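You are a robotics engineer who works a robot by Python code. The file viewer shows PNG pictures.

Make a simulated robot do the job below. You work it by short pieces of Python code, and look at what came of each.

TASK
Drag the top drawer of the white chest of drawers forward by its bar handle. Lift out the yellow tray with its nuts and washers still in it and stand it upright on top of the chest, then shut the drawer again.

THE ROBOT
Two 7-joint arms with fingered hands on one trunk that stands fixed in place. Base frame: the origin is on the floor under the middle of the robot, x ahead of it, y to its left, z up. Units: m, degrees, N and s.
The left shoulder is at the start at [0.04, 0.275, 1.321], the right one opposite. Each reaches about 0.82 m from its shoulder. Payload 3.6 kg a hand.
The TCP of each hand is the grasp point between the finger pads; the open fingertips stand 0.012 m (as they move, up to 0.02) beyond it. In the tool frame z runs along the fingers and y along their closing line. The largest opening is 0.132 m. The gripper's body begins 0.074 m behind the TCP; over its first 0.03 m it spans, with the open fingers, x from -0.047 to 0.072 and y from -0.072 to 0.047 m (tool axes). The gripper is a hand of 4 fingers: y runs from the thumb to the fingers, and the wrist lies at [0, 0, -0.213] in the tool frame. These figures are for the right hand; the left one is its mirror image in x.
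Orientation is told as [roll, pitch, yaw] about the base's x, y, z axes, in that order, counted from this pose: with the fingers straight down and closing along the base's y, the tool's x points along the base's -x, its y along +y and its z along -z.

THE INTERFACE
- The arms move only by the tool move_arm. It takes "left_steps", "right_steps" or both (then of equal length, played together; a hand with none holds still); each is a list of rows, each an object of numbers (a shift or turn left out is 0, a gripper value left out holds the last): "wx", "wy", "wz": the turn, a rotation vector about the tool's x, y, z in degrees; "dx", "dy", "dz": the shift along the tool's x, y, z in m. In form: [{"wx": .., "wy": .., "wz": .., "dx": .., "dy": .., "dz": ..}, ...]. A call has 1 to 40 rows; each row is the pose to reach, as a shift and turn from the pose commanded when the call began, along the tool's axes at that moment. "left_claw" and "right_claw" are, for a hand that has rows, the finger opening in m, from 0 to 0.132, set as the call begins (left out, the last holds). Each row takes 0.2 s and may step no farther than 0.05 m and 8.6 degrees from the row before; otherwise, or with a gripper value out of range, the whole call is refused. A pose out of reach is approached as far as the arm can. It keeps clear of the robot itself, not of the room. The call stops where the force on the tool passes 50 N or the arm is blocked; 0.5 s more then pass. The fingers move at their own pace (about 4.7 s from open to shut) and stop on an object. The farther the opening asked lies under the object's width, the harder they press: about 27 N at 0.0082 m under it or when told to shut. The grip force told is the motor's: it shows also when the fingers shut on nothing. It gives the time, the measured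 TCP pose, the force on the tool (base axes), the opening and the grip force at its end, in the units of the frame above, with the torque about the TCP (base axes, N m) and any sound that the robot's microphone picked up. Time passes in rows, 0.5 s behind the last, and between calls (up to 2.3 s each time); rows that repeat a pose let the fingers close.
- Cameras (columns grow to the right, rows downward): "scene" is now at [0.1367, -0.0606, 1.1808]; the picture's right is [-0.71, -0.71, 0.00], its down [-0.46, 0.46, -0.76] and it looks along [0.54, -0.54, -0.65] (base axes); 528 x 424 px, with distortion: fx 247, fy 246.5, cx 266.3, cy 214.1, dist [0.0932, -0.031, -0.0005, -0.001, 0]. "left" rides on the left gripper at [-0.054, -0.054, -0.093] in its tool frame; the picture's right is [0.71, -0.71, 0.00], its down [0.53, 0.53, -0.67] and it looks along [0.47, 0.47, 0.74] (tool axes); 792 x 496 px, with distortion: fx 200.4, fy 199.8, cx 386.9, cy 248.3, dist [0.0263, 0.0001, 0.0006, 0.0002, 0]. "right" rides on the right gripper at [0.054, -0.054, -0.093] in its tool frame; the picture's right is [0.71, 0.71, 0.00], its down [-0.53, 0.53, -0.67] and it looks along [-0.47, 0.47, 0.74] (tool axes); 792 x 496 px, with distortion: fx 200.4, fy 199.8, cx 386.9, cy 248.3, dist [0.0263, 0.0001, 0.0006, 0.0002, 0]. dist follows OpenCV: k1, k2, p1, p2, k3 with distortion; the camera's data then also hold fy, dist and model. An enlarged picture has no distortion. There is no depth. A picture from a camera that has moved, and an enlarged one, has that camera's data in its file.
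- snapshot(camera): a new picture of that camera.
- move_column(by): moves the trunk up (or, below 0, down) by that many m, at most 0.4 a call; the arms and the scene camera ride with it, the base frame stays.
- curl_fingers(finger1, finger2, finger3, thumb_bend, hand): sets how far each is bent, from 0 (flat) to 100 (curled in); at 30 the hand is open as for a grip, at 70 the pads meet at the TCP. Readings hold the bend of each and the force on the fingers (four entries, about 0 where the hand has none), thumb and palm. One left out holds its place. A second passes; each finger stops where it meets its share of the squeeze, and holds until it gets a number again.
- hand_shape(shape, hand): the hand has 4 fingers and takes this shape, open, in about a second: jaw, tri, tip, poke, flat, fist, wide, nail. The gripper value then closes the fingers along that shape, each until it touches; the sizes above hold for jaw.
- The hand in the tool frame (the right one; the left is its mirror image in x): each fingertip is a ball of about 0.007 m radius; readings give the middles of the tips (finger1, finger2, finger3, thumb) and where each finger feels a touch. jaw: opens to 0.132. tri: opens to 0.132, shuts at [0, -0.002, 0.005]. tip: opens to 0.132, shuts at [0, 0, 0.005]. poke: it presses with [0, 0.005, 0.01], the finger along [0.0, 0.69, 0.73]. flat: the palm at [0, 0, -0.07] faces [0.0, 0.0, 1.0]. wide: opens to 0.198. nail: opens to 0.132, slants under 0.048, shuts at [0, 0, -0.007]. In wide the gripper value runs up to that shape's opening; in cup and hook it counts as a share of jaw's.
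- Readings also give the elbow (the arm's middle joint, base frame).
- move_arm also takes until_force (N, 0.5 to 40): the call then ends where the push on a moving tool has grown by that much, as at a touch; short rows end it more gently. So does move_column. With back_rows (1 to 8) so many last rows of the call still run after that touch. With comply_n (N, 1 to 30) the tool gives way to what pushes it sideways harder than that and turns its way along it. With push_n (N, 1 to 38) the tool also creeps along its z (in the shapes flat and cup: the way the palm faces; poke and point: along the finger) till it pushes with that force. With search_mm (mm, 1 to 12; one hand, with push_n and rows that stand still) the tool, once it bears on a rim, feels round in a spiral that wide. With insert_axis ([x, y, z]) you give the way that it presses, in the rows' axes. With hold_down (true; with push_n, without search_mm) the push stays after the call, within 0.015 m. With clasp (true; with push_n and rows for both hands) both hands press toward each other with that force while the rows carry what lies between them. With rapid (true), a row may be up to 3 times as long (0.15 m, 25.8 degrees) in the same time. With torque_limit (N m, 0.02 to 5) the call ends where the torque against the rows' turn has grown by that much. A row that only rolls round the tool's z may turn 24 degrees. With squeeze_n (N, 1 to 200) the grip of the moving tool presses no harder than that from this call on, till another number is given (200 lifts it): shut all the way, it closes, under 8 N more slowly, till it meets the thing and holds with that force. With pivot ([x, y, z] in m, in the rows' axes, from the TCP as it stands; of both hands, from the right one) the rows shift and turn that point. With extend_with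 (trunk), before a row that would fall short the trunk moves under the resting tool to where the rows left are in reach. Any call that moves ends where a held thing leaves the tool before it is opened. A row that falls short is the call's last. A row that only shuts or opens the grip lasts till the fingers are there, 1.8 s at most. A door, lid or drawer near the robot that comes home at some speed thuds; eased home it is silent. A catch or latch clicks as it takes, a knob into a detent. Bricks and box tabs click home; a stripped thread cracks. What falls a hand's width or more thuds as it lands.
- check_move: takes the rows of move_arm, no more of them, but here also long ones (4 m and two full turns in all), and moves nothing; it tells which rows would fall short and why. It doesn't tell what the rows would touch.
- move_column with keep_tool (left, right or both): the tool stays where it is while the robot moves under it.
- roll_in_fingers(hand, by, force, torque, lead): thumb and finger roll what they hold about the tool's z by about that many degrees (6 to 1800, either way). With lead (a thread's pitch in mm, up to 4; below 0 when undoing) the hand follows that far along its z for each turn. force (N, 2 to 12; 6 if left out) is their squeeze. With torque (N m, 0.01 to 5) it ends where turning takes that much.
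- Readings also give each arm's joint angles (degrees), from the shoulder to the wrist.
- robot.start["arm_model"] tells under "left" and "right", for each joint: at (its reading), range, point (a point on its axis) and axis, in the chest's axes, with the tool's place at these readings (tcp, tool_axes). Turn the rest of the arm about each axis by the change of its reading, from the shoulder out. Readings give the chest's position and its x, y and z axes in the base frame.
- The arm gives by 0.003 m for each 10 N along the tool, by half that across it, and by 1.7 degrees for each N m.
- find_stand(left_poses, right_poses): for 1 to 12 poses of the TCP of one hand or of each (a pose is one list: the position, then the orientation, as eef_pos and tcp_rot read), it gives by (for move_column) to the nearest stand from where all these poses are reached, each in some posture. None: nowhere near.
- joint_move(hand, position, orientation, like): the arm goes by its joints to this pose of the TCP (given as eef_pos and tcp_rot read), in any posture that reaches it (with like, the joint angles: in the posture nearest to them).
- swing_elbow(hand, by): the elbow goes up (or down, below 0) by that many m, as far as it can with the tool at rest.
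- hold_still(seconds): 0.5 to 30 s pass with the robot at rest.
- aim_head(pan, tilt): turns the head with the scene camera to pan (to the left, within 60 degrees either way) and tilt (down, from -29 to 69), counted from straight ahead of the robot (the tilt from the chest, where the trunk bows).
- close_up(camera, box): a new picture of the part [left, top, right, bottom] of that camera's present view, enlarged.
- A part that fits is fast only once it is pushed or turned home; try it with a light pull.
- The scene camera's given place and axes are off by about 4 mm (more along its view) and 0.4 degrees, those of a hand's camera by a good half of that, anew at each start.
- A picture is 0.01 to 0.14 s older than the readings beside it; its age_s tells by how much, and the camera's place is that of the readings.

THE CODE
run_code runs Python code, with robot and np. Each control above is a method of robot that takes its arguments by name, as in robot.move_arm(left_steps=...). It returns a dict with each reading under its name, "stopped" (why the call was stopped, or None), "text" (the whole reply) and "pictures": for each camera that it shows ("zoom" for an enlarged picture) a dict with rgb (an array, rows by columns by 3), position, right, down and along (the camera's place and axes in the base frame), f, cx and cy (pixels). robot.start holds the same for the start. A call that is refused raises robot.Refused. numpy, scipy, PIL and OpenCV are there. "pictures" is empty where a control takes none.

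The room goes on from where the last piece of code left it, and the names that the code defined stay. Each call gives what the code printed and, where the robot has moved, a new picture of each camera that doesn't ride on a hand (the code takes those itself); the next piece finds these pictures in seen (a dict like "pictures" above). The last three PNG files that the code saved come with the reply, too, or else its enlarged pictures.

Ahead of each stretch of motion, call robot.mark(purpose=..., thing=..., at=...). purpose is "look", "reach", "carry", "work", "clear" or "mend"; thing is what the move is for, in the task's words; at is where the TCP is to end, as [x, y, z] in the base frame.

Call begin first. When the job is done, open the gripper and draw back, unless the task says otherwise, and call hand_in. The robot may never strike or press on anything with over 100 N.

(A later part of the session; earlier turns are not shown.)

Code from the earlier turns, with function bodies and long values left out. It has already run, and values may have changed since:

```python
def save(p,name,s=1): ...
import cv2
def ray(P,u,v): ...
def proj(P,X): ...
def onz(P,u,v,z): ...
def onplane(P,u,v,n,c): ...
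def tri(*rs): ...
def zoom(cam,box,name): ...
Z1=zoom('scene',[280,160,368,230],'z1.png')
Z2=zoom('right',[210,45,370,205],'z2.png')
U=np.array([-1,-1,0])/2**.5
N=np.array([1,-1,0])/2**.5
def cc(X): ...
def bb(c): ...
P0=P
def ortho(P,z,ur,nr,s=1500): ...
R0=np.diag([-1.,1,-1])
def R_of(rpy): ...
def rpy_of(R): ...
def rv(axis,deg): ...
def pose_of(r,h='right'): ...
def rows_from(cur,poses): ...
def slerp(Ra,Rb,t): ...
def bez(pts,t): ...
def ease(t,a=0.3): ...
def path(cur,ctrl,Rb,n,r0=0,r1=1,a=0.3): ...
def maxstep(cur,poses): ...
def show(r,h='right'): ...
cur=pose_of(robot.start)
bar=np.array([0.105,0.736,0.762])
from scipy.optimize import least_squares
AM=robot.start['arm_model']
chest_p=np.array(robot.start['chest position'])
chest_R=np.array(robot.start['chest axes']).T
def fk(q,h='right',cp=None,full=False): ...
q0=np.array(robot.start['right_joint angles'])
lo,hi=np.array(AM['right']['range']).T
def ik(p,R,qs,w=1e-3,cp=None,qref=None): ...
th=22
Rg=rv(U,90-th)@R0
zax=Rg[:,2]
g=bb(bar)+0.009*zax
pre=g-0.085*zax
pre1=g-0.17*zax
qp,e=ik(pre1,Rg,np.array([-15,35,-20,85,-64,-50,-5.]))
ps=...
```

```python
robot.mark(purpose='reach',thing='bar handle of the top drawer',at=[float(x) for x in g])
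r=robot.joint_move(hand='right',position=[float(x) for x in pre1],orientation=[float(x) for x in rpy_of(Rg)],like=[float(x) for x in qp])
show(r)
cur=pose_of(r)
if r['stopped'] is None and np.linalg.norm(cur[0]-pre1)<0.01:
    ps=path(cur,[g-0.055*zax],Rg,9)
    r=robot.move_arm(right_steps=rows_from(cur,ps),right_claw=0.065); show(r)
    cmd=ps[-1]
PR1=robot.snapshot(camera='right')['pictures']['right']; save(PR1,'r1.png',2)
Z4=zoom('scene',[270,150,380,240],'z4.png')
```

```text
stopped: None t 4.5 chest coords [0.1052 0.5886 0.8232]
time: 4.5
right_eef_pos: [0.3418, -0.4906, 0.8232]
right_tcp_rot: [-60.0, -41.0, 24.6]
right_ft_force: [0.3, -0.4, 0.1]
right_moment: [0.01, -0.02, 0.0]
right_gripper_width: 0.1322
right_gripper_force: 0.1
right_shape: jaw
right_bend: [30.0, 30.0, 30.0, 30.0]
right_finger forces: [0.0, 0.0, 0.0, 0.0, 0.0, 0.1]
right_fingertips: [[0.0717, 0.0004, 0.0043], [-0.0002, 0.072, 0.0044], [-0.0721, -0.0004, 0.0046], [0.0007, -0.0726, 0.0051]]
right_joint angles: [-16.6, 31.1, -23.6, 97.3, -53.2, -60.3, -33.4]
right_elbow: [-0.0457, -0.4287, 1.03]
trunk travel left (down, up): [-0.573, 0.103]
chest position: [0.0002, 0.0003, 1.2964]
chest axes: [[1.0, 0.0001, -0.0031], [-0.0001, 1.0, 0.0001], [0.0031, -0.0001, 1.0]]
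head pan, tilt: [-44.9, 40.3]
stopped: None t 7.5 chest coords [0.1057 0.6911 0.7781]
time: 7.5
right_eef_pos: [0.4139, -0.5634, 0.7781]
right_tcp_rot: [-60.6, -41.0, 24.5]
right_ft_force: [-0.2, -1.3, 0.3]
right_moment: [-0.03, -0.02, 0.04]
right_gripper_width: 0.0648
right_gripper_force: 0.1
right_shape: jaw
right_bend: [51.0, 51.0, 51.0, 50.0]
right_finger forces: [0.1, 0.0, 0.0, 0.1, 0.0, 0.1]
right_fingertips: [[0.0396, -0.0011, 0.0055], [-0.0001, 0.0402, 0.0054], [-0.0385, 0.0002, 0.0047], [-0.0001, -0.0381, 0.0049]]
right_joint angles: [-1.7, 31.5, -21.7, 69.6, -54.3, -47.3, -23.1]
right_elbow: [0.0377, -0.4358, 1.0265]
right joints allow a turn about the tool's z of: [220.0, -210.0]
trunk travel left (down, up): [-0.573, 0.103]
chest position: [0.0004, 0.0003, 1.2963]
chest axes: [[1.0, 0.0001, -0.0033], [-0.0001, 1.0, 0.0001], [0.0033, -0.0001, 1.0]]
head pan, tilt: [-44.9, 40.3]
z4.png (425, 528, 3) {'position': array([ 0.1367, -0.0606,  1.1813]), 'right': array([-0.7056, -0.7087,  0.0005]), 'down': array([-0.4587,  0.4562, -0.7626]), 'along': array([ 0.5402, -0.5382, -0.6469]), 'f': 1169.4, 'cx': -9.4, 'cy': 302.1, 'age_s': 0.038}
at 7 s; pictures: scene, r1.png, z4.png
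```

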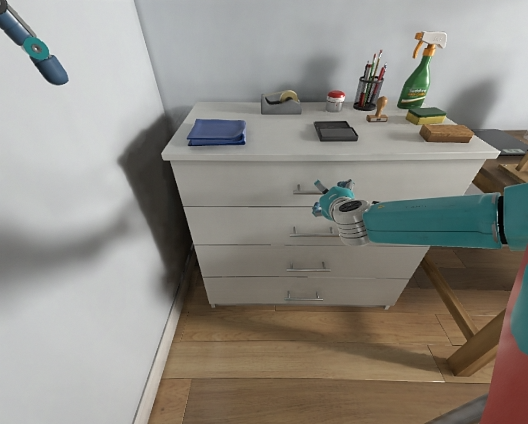

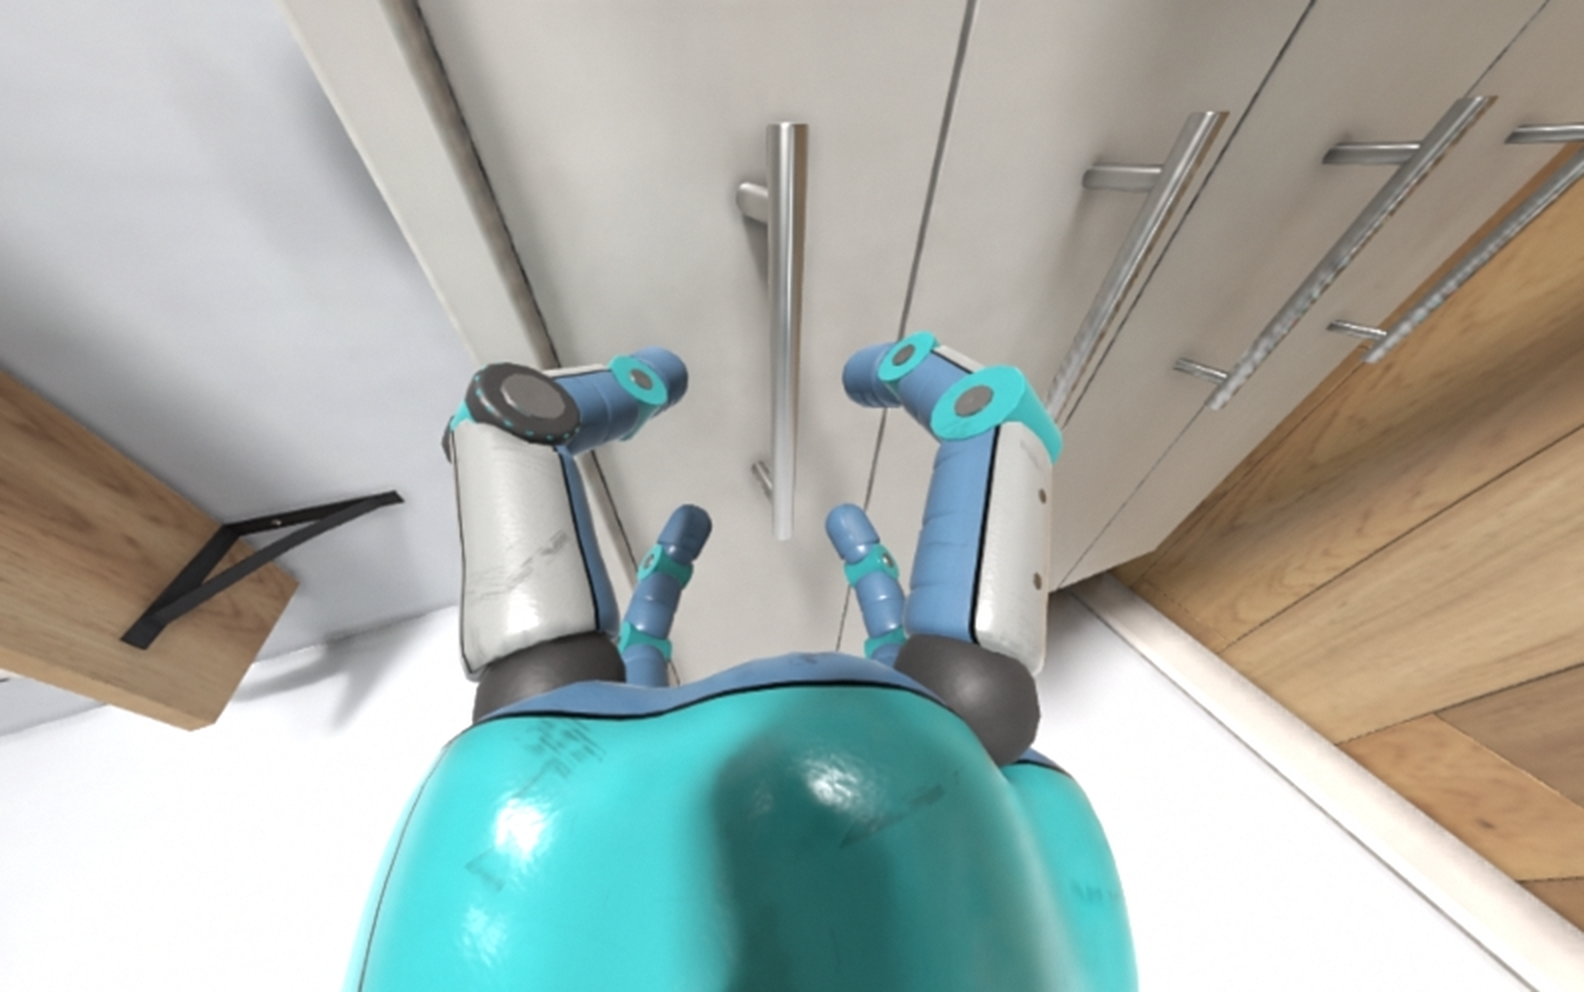

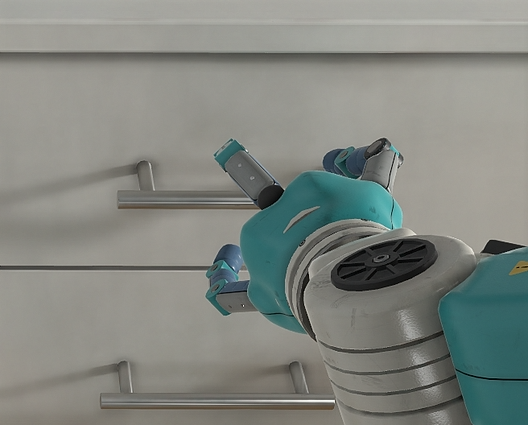

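```python
for nm,a,b,c in [('bar right',(429,196),(274,68),(787.5/2,124/2)),('bar left',(81,196),(392,421),(783.5/2,537/2)),('post r foot',(368,154),(211,123),(750/2,197/2))]:
    X,e=tri(ray(PR1,*c),ray(Z2,*b)); print(nm,cc(X),e)
    X,e=tri(ray(PR1,*c),ray(Z1,*a)); print('   with scene',cc(X),e)
for nm,b,c in [('bar2 right',(405.5,65),(1209/2,112/2)),('bar2 left',(467,333),(1215/2,405/2)),('post2 r foot',(359,103),(1089/2,178/2)),('post2 l foot',(416,307),(1178/2,365/2))]:
    X,e=tri(ray(PR1,*c),ray(Z2,*b)); print(nm,cc(X),e)
for a in [(298/2,583/2),(400/2,497/2),(222/2,526/2)]: print('shelf',cc(onplane(PR1,*a,N,1.23)))
zs=cc(onplane(PR1,298/2,583/2,N,1.23))[2]; print(cc(onz(PR1,213/2,724/2,zs)))
p,R=pose_of(r); print(proj(PR1,[p+R@np.array(t) for t in r['right_fingertips']])*2)
```

```text
bar right [0.1826 0.7426 0.7529] [0.0003, 0.0003]
   with scene [0.1848 0.7209 0.7659] [0.004, 0.004]
bar left [0.0169 0.7417 0.7524] [0.0007, 0.0007]
   with scene [0.024  0.7361 0.7565] [0.0019, 0.0019]
post r foot [0.1633 0.7821 0.7509] [0.0005, 0.0005]
   with scene [0.1675 0.7661 0.7597] [0.0038, 0.0038]
bar2 right [0.1832 0.7409 0.5828] [0.0004, 0.0004]
bar2 left [-0.1985  0.9604 -0.1652] [0.0326, 0.0326]
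post2 r foot [0.1635 0.7788 0.5803] [0.0002, 0.0002]
post2 l foot [-0.2069  1.1163 -0.3368] [0.0305, 0.0305]
shelf [-0.3369  1.23    1.3465]
shelf [-0.2222  1.23    1.1617]
shelf [-0.212   1.23    1.3451]
[-0.3386  1.0194  1.3465]
[[875.7473 375.3829]
 [852.0786 526.4608]
 [696.8321 525.899 ]
 [670.2688 383.6956]]
at 7 s; pictures: none, as the robot has not moved
```

```python
bar=np.array([0.101,0.740,0.7515]); g=bb(bar)+0.007*zax
robot.mark(purpose='reach',thing='bar handle of the top drawer',at=[float(x) for x in g])
cur=pose_of(r)
ps=path(cur,[g-0.025*zax,g],Rg,7)
r=robot.move_arm(right_steps=rows_from(cur,ps),right_claw=0.04); show(r)
PR2=robot.snapshot(camera='right')['pictures']['right']; save(PR2,'r2.png',2)
if r['stopped'] is None and np.linalg.norm(r['right_ft_force'])<5:
    r=robot.move_arm(right_steps=[{}],right_claw=0.0); show(r)
    PR3=robot.snapshot(camera='right')['pictures']['right']; save(PR3,'r3.png',2)
```

```text
stopped: None t 9.1 chest coords [0.1013 0.7453 0.7491]
time: 9.1
right_eef_pos: [0.4554, -0.5986, 0.7491]
right_tcp_rot: [-60.1, -40.9, 24.2]
right_ft_force: [0.0, -0.2, 0.4]
right_moment: [0.03, -0.01, -0.03]
right_gripper_width: 0.0402
right_gripper_force: 0.0
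right_shape: jaw
right_bend: [58.0, 58.0, 58.0, 58.0]
right_finger forces: [0.0, 0.1, 0.0, 0.1, 0.0, 0.1]
right_fingertips: [[0.027, -0.0006, 0.0045], [-0.0002, 0.0271, 0.005], [-0.027, 0.0002, 0.0054], [-0.0005, -0.0261, 0.0055]]
right_joint angles: [11.5, 29.3, -24.0, 43.5, -62.9, -38.2, -8.3]
right_elbow: [0.1134, -0.4232, 1.0322]
right joints allow a turn about the tool's z of: [180.0, -180.0]
trunk travel left (down, up): [-0.573, 0.103]
chest position: [0.0006, 0.0003, 1.2963]
chest axes: [[1.0, 0.0, -0.0035], [0.0, 1.0, 0.0001], [0.0035, -0.0001, 1.0]]
head pan, tilt: [-44.9, 40.3]
stopped: None t 11.4 chest coords [0.1021 0.7517 0.7485]
time: 11.4
right_eef_pos: [0.4593, -0.6037, 0.7485]
right_tcp_rot: [-60.1, -40.9, 24.2]
right_ft_force: [5.8, -5.8, 0.0]
right_mean force: [1.75, -1.62, 0.2]
right_moment: [-0.02, 0.04, -0.03]
right_gripper_width: 0.0104
right_gripper_force: 0.0
right_shape: jaw
right_bend: [71.0, 72.0, 72.0, 67.0]
right_finger forces: [0.1, 0.0, 0.0, 0.0, 0.0, 0.0]
right_fingertips: [[0.0063, 0.0002, 0.0033], [-0.0004, 0.0045, 0.003], [-0.0044, 0.0003, 0.003], [0.0001, -0.0068, 0.0006]]
right_joint angles: [12.1, 29.3, -24.1, 42.4, -63.2, -37.8, -7.8]
right_elbow: [0.114, -0.4202, 1.0344]
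right joints allow a turn about the tool's z of: [180.0, -180.0]
trunk travel left (down, up): [-0.573, 0.103]
chest position: [0.0022, -0.0011, 1.2968]
chest axes: [[1.0, 0.0, -0.0042], [0.0, 1.0, 0.0009], [0.0042, -0.0009, 1.0]]
head pan, tilt: [-44.9, 40.3]
at 11 s; pictures: scene, r2.png, r3.png
```

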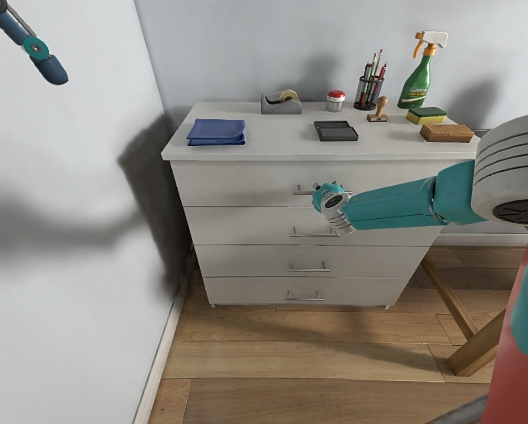

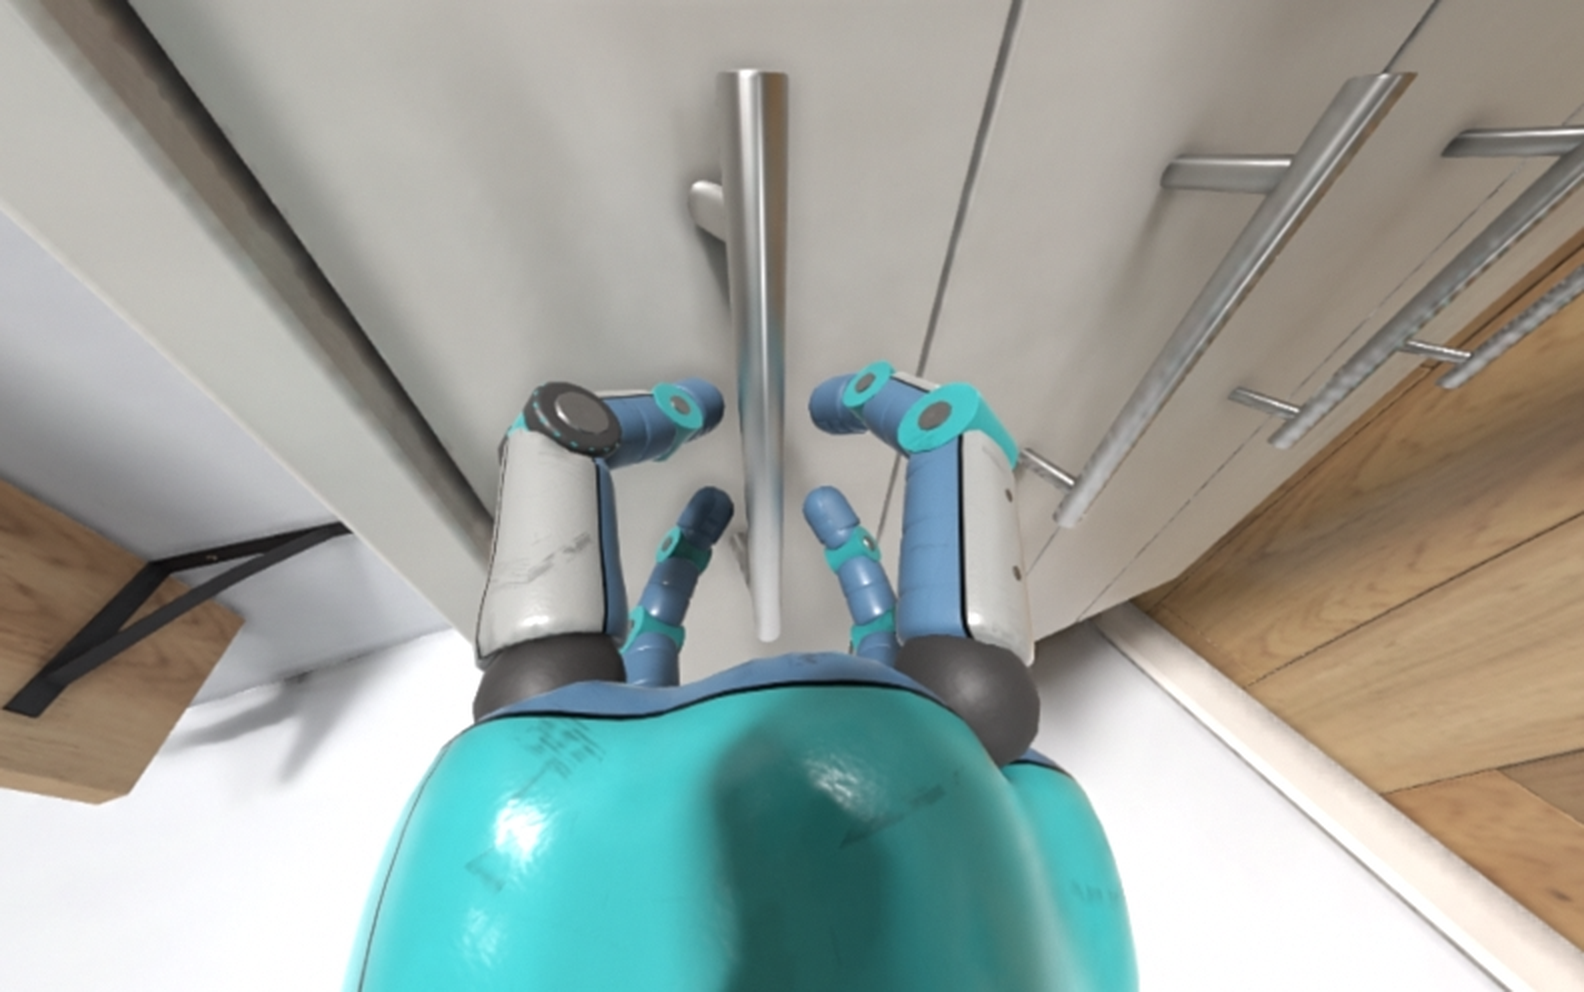

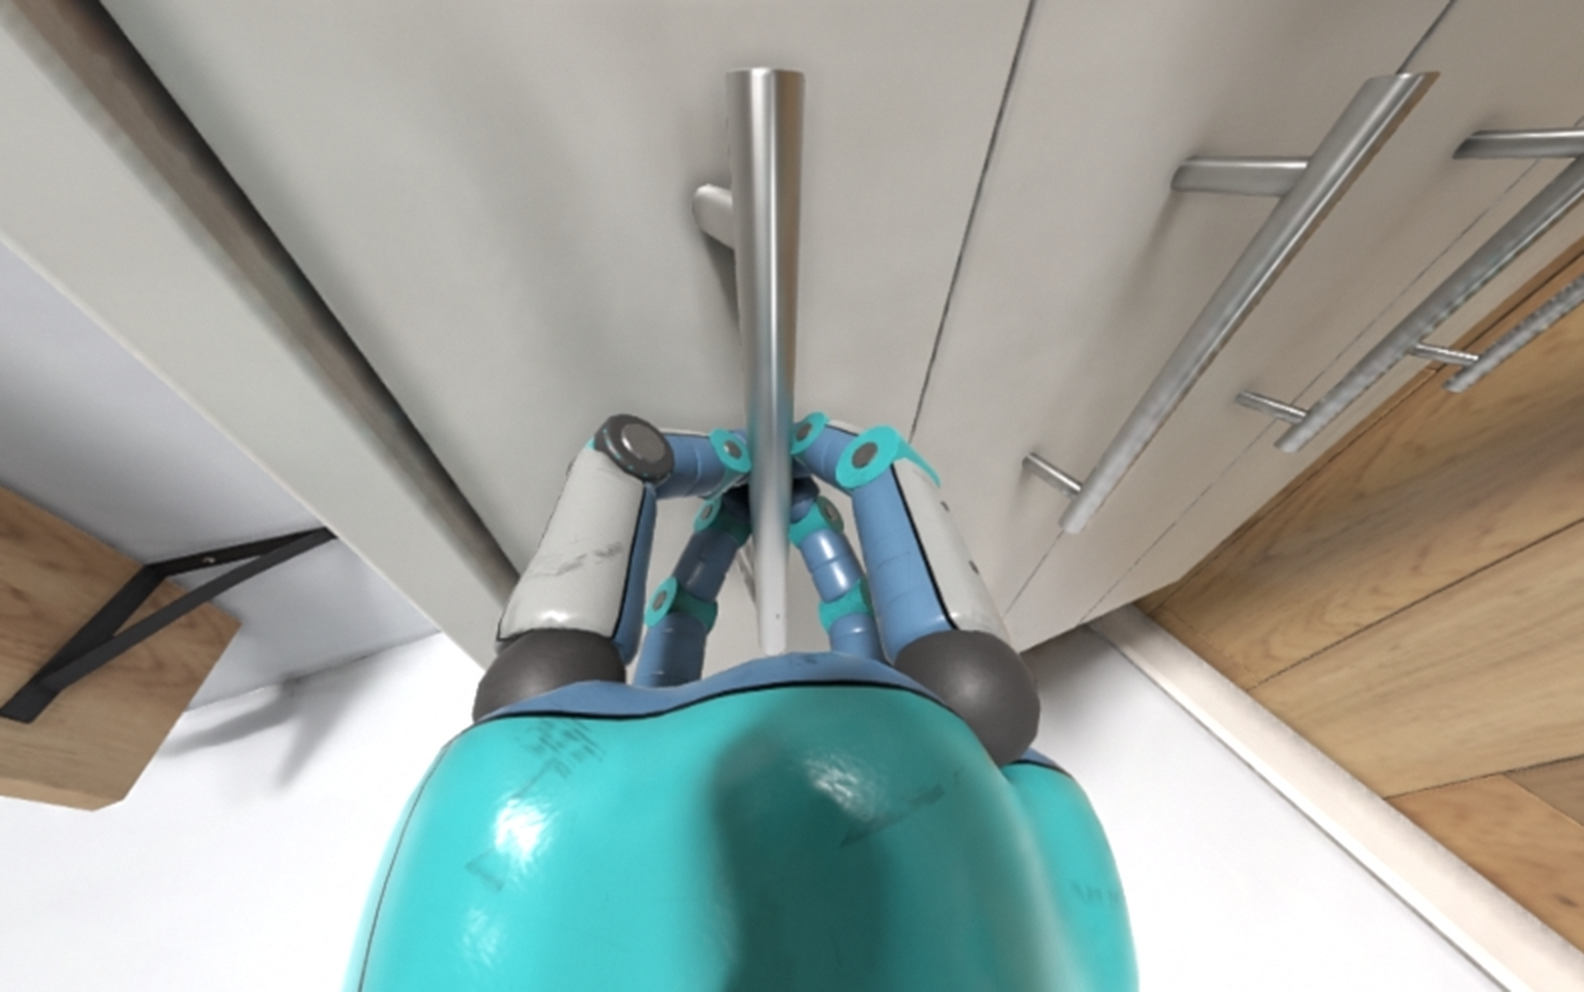

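```python
cmd=(g,Rg)
robot.mark(purpose='work',thing='top drawer, by its bar handle',at=[float(x) for x in g-0.22*N])
ps=path(cmd,[g-0.22*N],Rg,22)
r=robot.move_arm(right_steps=rows_from(cmd,ps)); show(r)
cmd=ps[-1]
PR4=robot.snapshot(camera='right')['pictures']['right']; save(PR4,'r4.png',1)
P4=robot.snapshot(camera='scene')['pictures']['scene']; save(P4,'s4.png',3)
```

```text
stopped: None t 16.1 chest coords [0.1021 0.5295 0.7489]
time: 16.1
right_eef_pos: [0.3022, -0.4466, 0.7489]
right_tcp_rot: [-60.2, -40.8, 24.1]
right_ft_force: [1.7, -3.7, 1.2]
right_moment: [0.03, -0.05, 0.02]
right_gripper_width: 0.0091
right_gripper_force: 27.2
right_shape: jaw
right_bend: [72.0, 71.0, 72.0, 67.0]
right_finger forces: [0.0, 0.0, 0.0, 0.0, 0.0, 0.1]
right_fingertips: [[0.005, -0.0004, 0.0026], [-0.0003, 0.0059, 0.0046], [-0.0027, 0.0003, 0.0031], [0.0001, -0.0068, 0.0006]]
right_joint angles: [-16.5, 22.1, -28.8, 81.9, -68.4, -59.9, -19.1]
right_elbow: [-0.0497, -0.3866, 1.008]
right joints allow a turn about the tool's z of: [190.0, -220.0]
trunk travel left (down, up): [-0.573, 0.103]
chest position: [0.0019, -0.0006, 1.2953]
chest axes: [[1.0, 0.0, -0.0035], [0.0, 1.0, 0.0006], [0.0035, -0.0006, 1.0]]
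head pan, tilt: [-44.9, 40.3]
at 16 s; pictures: scene, r4.png, s4.png
```

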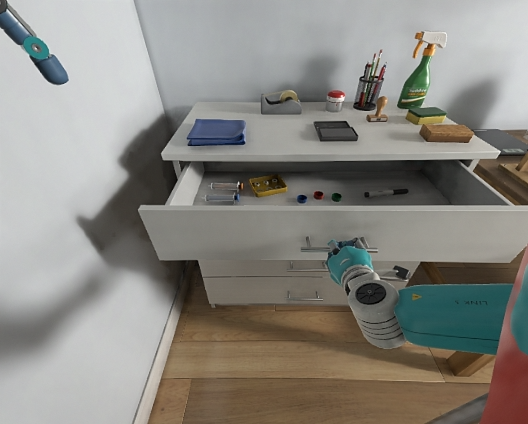

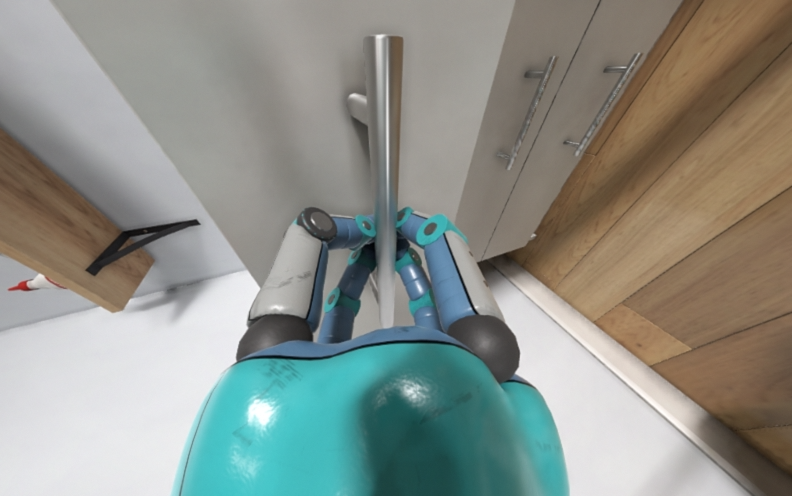

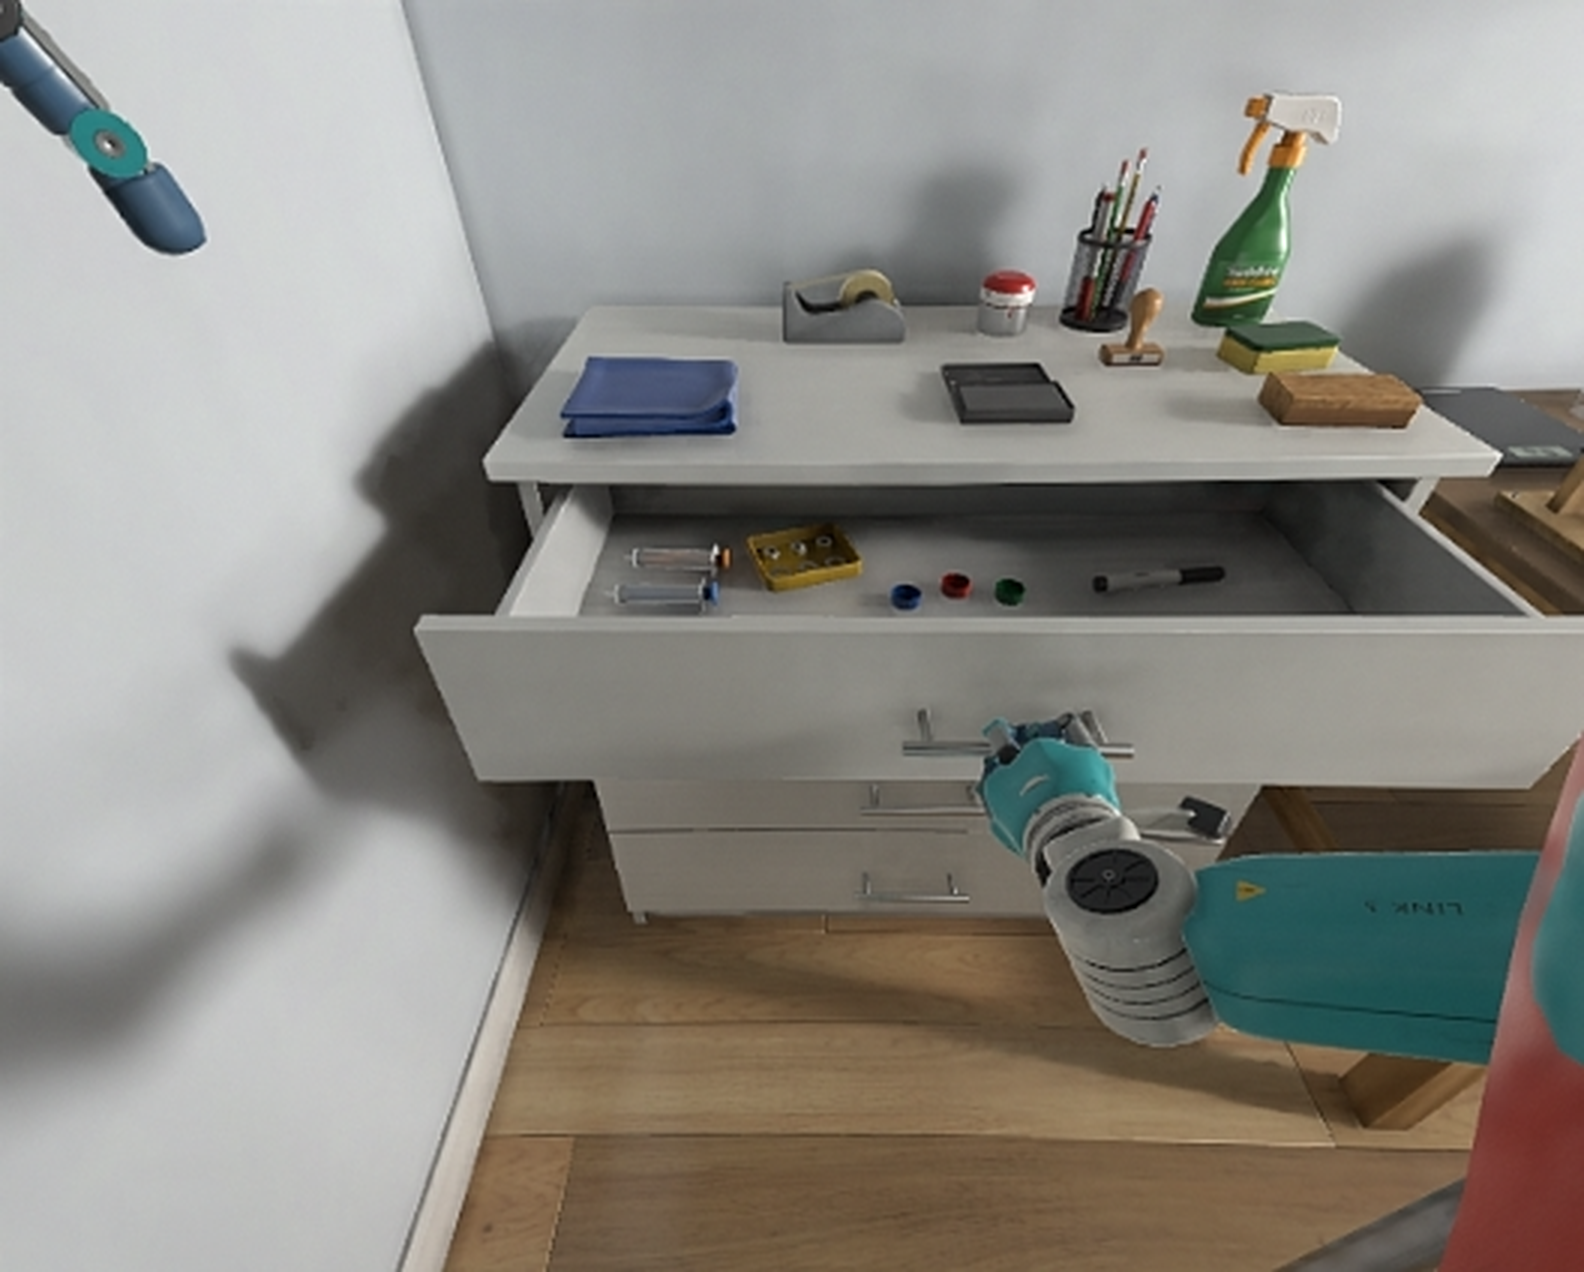

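```python
Z5=zoom('scene',[224,150,312,220],'z5.png'); save(Z5,'z5.png',3)
for zf in (0.68,0.695,0.71):
    print(zf,'tray FLb',cc(onz(P4,770/3,591/3,zf)),'FRb',cc(onz(P4,860/3,575/3,zf)),'back floor',cc(onz(P4,612/3,516/3,zf)),cc(onz(P4,1264/3,512/3,zf)))
print(cc(onplane(P4,416/3,631/3,N,0.778-0.213)))
print(cc(onz(P4,515/3,612/3,0.81)),cc(onz(P4,1530/3,614/3,0.81)))
```

```text
z5.png (425, 528, 3) {'position': array([ 0.1369, -0.0611,  1.1812]), 'right': array([-0.7056, -0.7086,  0.0002]), 'down': array([-0.4588,  0.4566, -0.7622]), 'along': array([ 0.54  , -0.538 , -0.6473]), 'f': 1487.6, 'cx': 253.7, 'cy': 386.8, 'age_s': 0.04}
0.68 tray FLb [-0.0877  0.8204  0.68  ] FRb [0.0165 0.8521 0.68  ] back floor [-0.2969  0.9824  0.68  ] [0.5351 0.9872 0.68  ]
0.695 tray FLb [-0.0867  0.8001  0.695 ] FRb [0.0144 0.8308 0.695 ] back floor [-0.2896  0.9572  0.695 ] [0.5174 0.9618 0.695 ]
0.71 tray FLb [-0.0857  0.7797  0.71  ] FRb [0.0123 0.8095 0.71  ] back floor [-0.2823  0.932   0.71  ] [0.4998 0.9364 0.71  ]
[-0.3328  0.565   0.8305]
[-0.2819  0.6141  0.81  ] [0.5056 0.6116 0.81  ]
at 16 s; pictures: z5.png
```

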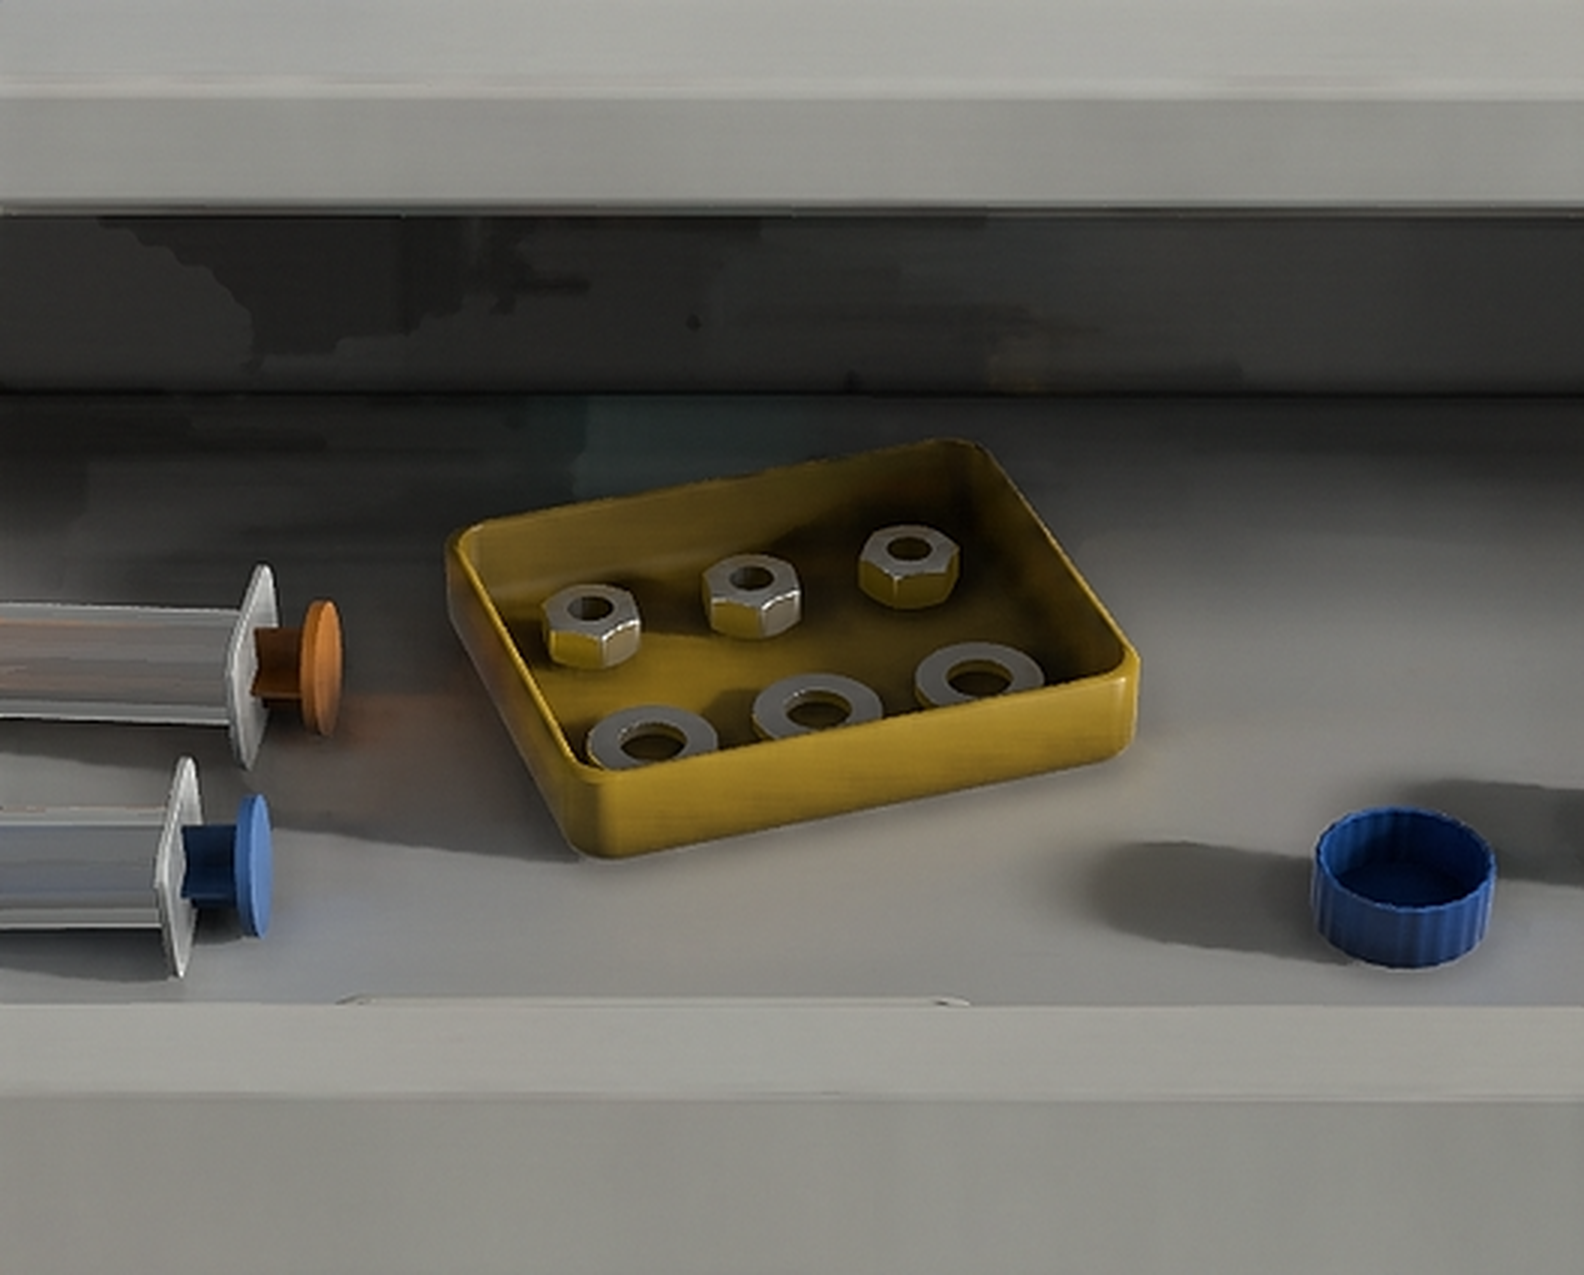

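```python
ps=[(cmd[0]-N*0.005*i,Rg) for i in range(1,37)]
ck=robot.check_move(right_steps=rows_from(cmd,ps+[(ps[-1][0]-0.04*zax,Rg)]))['text']; print(ck)
if ck.startswith('every row'):
    robot.mark(purpose='work',thing='top drawer, by its bar handle',at=[float(x) for x in ps[-1][0]])
    r=robot.move_arm(right_steps=rows_from(cmd,ps),until_force=10); show(r)
    PR5=robot.snapshot(camera='right')['pictures']['right']; save(PR5,'r5.png',1)
    P5=robot.snapshot(camera='scene')['pictures']['scene']; save(P5,'s5.png',3)
```

```text
every row is in reach
right fingertips at the last pose, as now bent (base frame): [[0.147, -0.293, 0.761], [0.153, -0.288, 0.759], [0.153, -0.291, 0.766], [0.147, -0.295, 0.769]]
stopped: stopped in row 29 (right hand): the force on the tool changed by as much as was asked; the commanded pose now lies on the row's line, as far along as the tool got t 22.3 chest coords [0.1022 0.4012 0.7492]
time: 22.3
right_eef_pos: [0.2114, -0.356, 0.7492]
right_tcp_rot: [-60.4, -40.9, 24.4]
right_ft_force: [2.6, -3.3, 0.3]
right_moment: [-0.03, 0.01, -0.01]
right_gripper_width: 0.0092
right_gripper_force: 27.1
right_shape: jaw
right_bend: [72.0, 71.0, 72.0, 67.0]
right_finger forces: [0.0, 0.1, 0.0, 0.1, 0.1, 0.1]
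right_fingertips: [[0.005, -0.0004, 0.0026], [-0.0003, 0.0059, 0.0046], [-0.0027, 0.0003, 0.0031], [-0.0002, -0.0062, 0.0014]]
right_joint angles: [-26.6, 16.0, -38.3, 86.2, -79.9, -70.3, -15.0]
right_elbow: [-0.1121, -0.3424, 1.0143]
right joints allow a turn about the tool's z of: [180.0, -160.0]
trunk travel left (down, up): [-0.573, 0.103]
chest position: [0.0022, -0.0007, 1.2948]
chest axes: [[1.0, 0.0, -0.0038], [0.0, 1.0, 0.0007], [0.0038, -0.0007, 1.0]]
head pan, tilt: [-44.9, 40.3]
stopped in row 29 (right hand): the force on the tool changed by as much as was asked; the commanded pose now lies on the row's line, as far along as the tool got
at 22 s; pictures: scene, r5.png, s5.png
```

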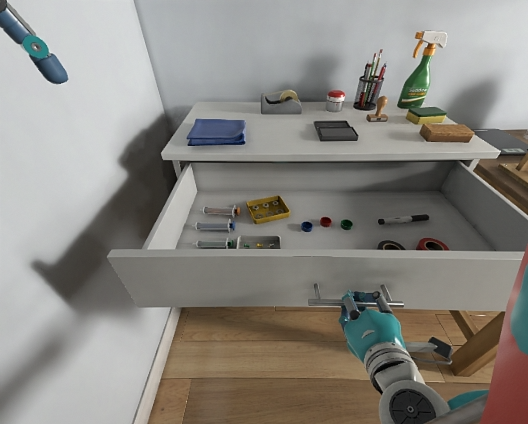

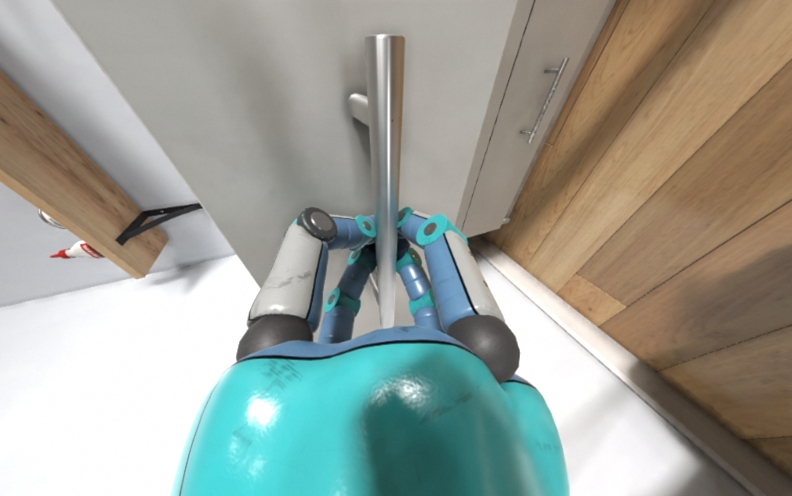

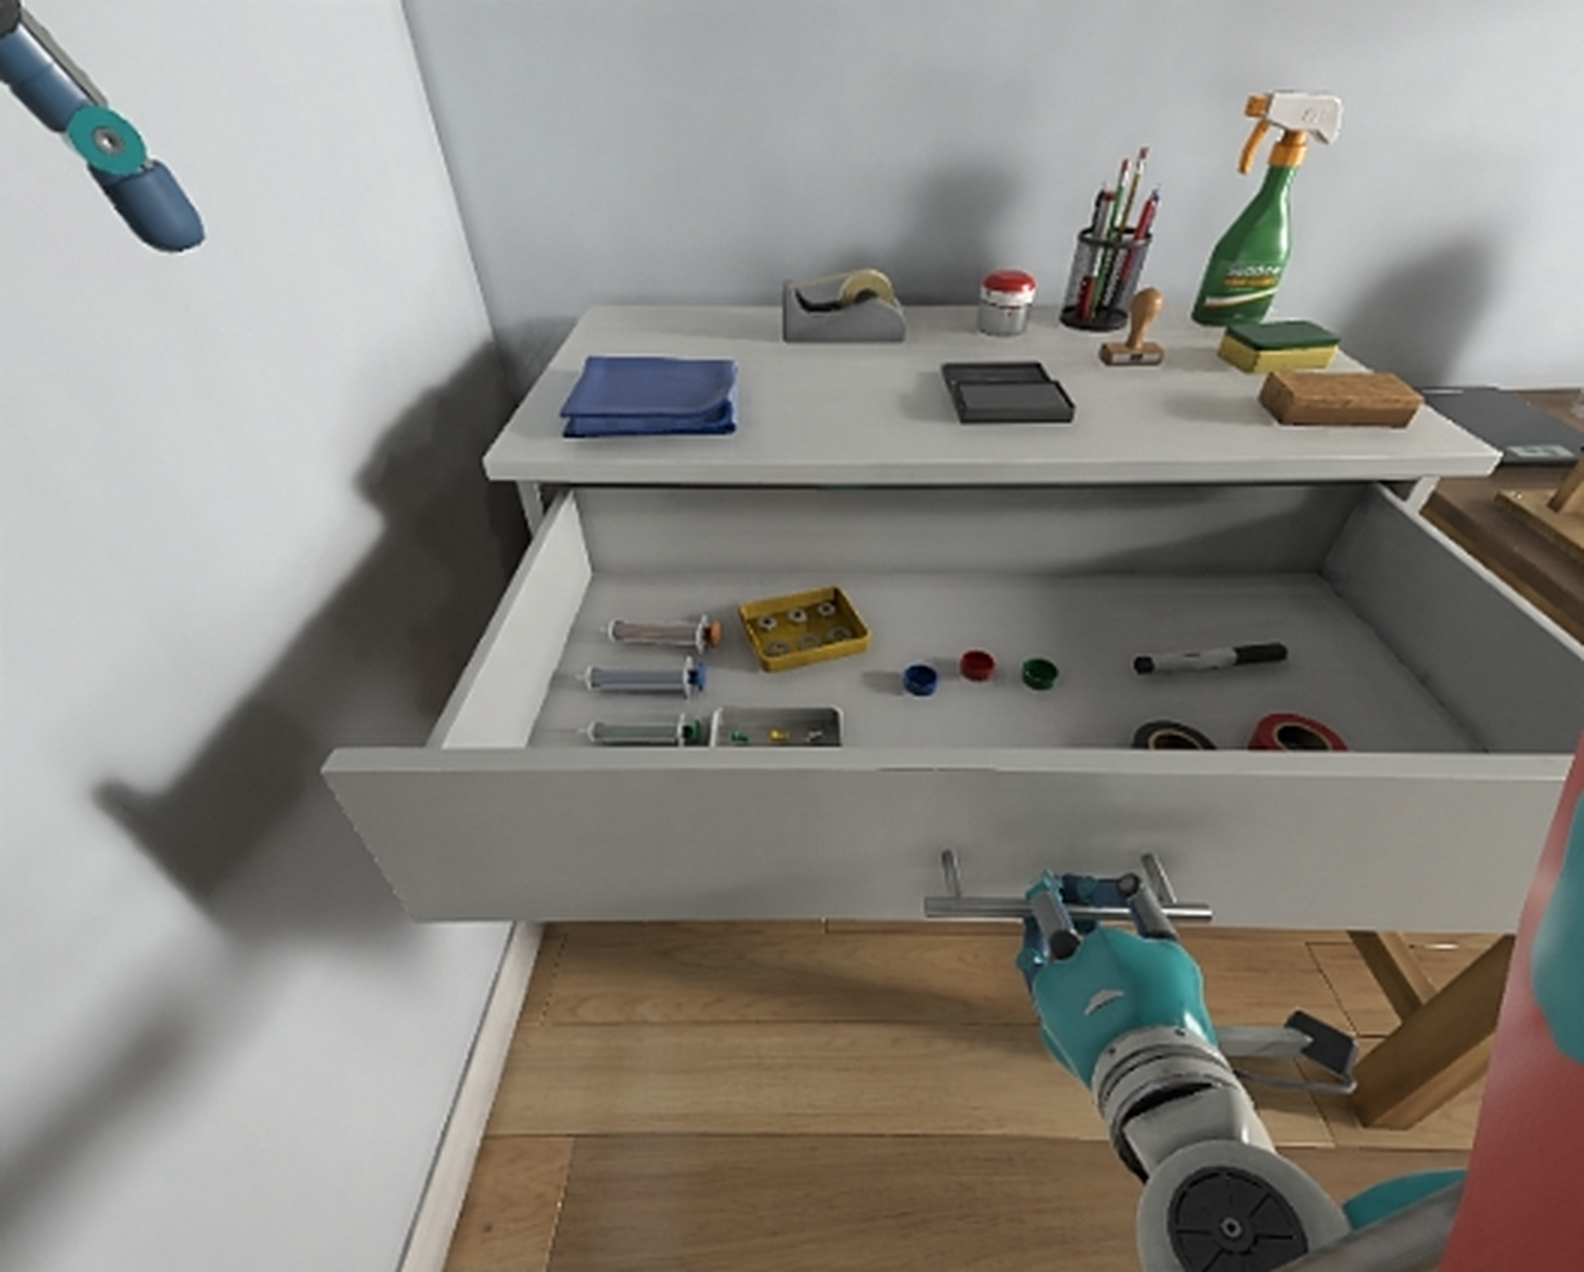

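```python
r_open=r
Z6=zoom('scene',[224,180,312,250],'z6.png'); save(Z6,'z6.png',3)
Z7=zoom('scene',[320,275,470,400],'z7.png'); save(Z7,'z7.png',2)
p,R=pose_of(r); print(proj(P5,[PR5['position'],p-0.213*R[:,2],p-0.074*R[:,2]])*3)
p00,R00=pose_of(robot.start)
def toolray(P,u,v,p,R):
    o,d=ray(P,u,v); return R.T@(o-p),R.T@d
print('camera body in tool frame',tri(toolray(P5,1322/3,1042/3,p,R),toolray(P0,1425/3,45/3,p00,R00)))
```

```text
z6.png (425, 528, 3) {'position': array([ 0.1372, -0.0613,  1.1806]), 'right': array([-0.7056, -0.7086,  0.0004]), 'down': array([-0.459 ,  0.4567, -0.7621]), 'along': array([ 0.5398, -0.5379, -0.6475]), 'f': 1486.2, 'cx': 253.4, 'cy': 206.8, 'age_s': 0.05}
z7.png (425, 528, 3) {'position': array([ 0.1372, -0.0613,  1.1806]), 'right': array([-0.7056, -0.7086,  0.0004]), 'down': array([-0.459 ,  0.4567, -0.7621]), 'along': array([ 0.5398, -0.5379, -0.6475]), 'f': 871.0, 'cx': -170.5, 'cy': -205.7, 'age_s': 0.05}
[[1257.6962 1021.7957]
 [1240.2445 1288.4208]
 [1089.8373  984.2023]]
camera body in tool frame (array([ 0.0673, -0.0696, -0.11  ]), [0.0016, 0.0016])
at 22 s; pictures: z6.png, z7.png
```

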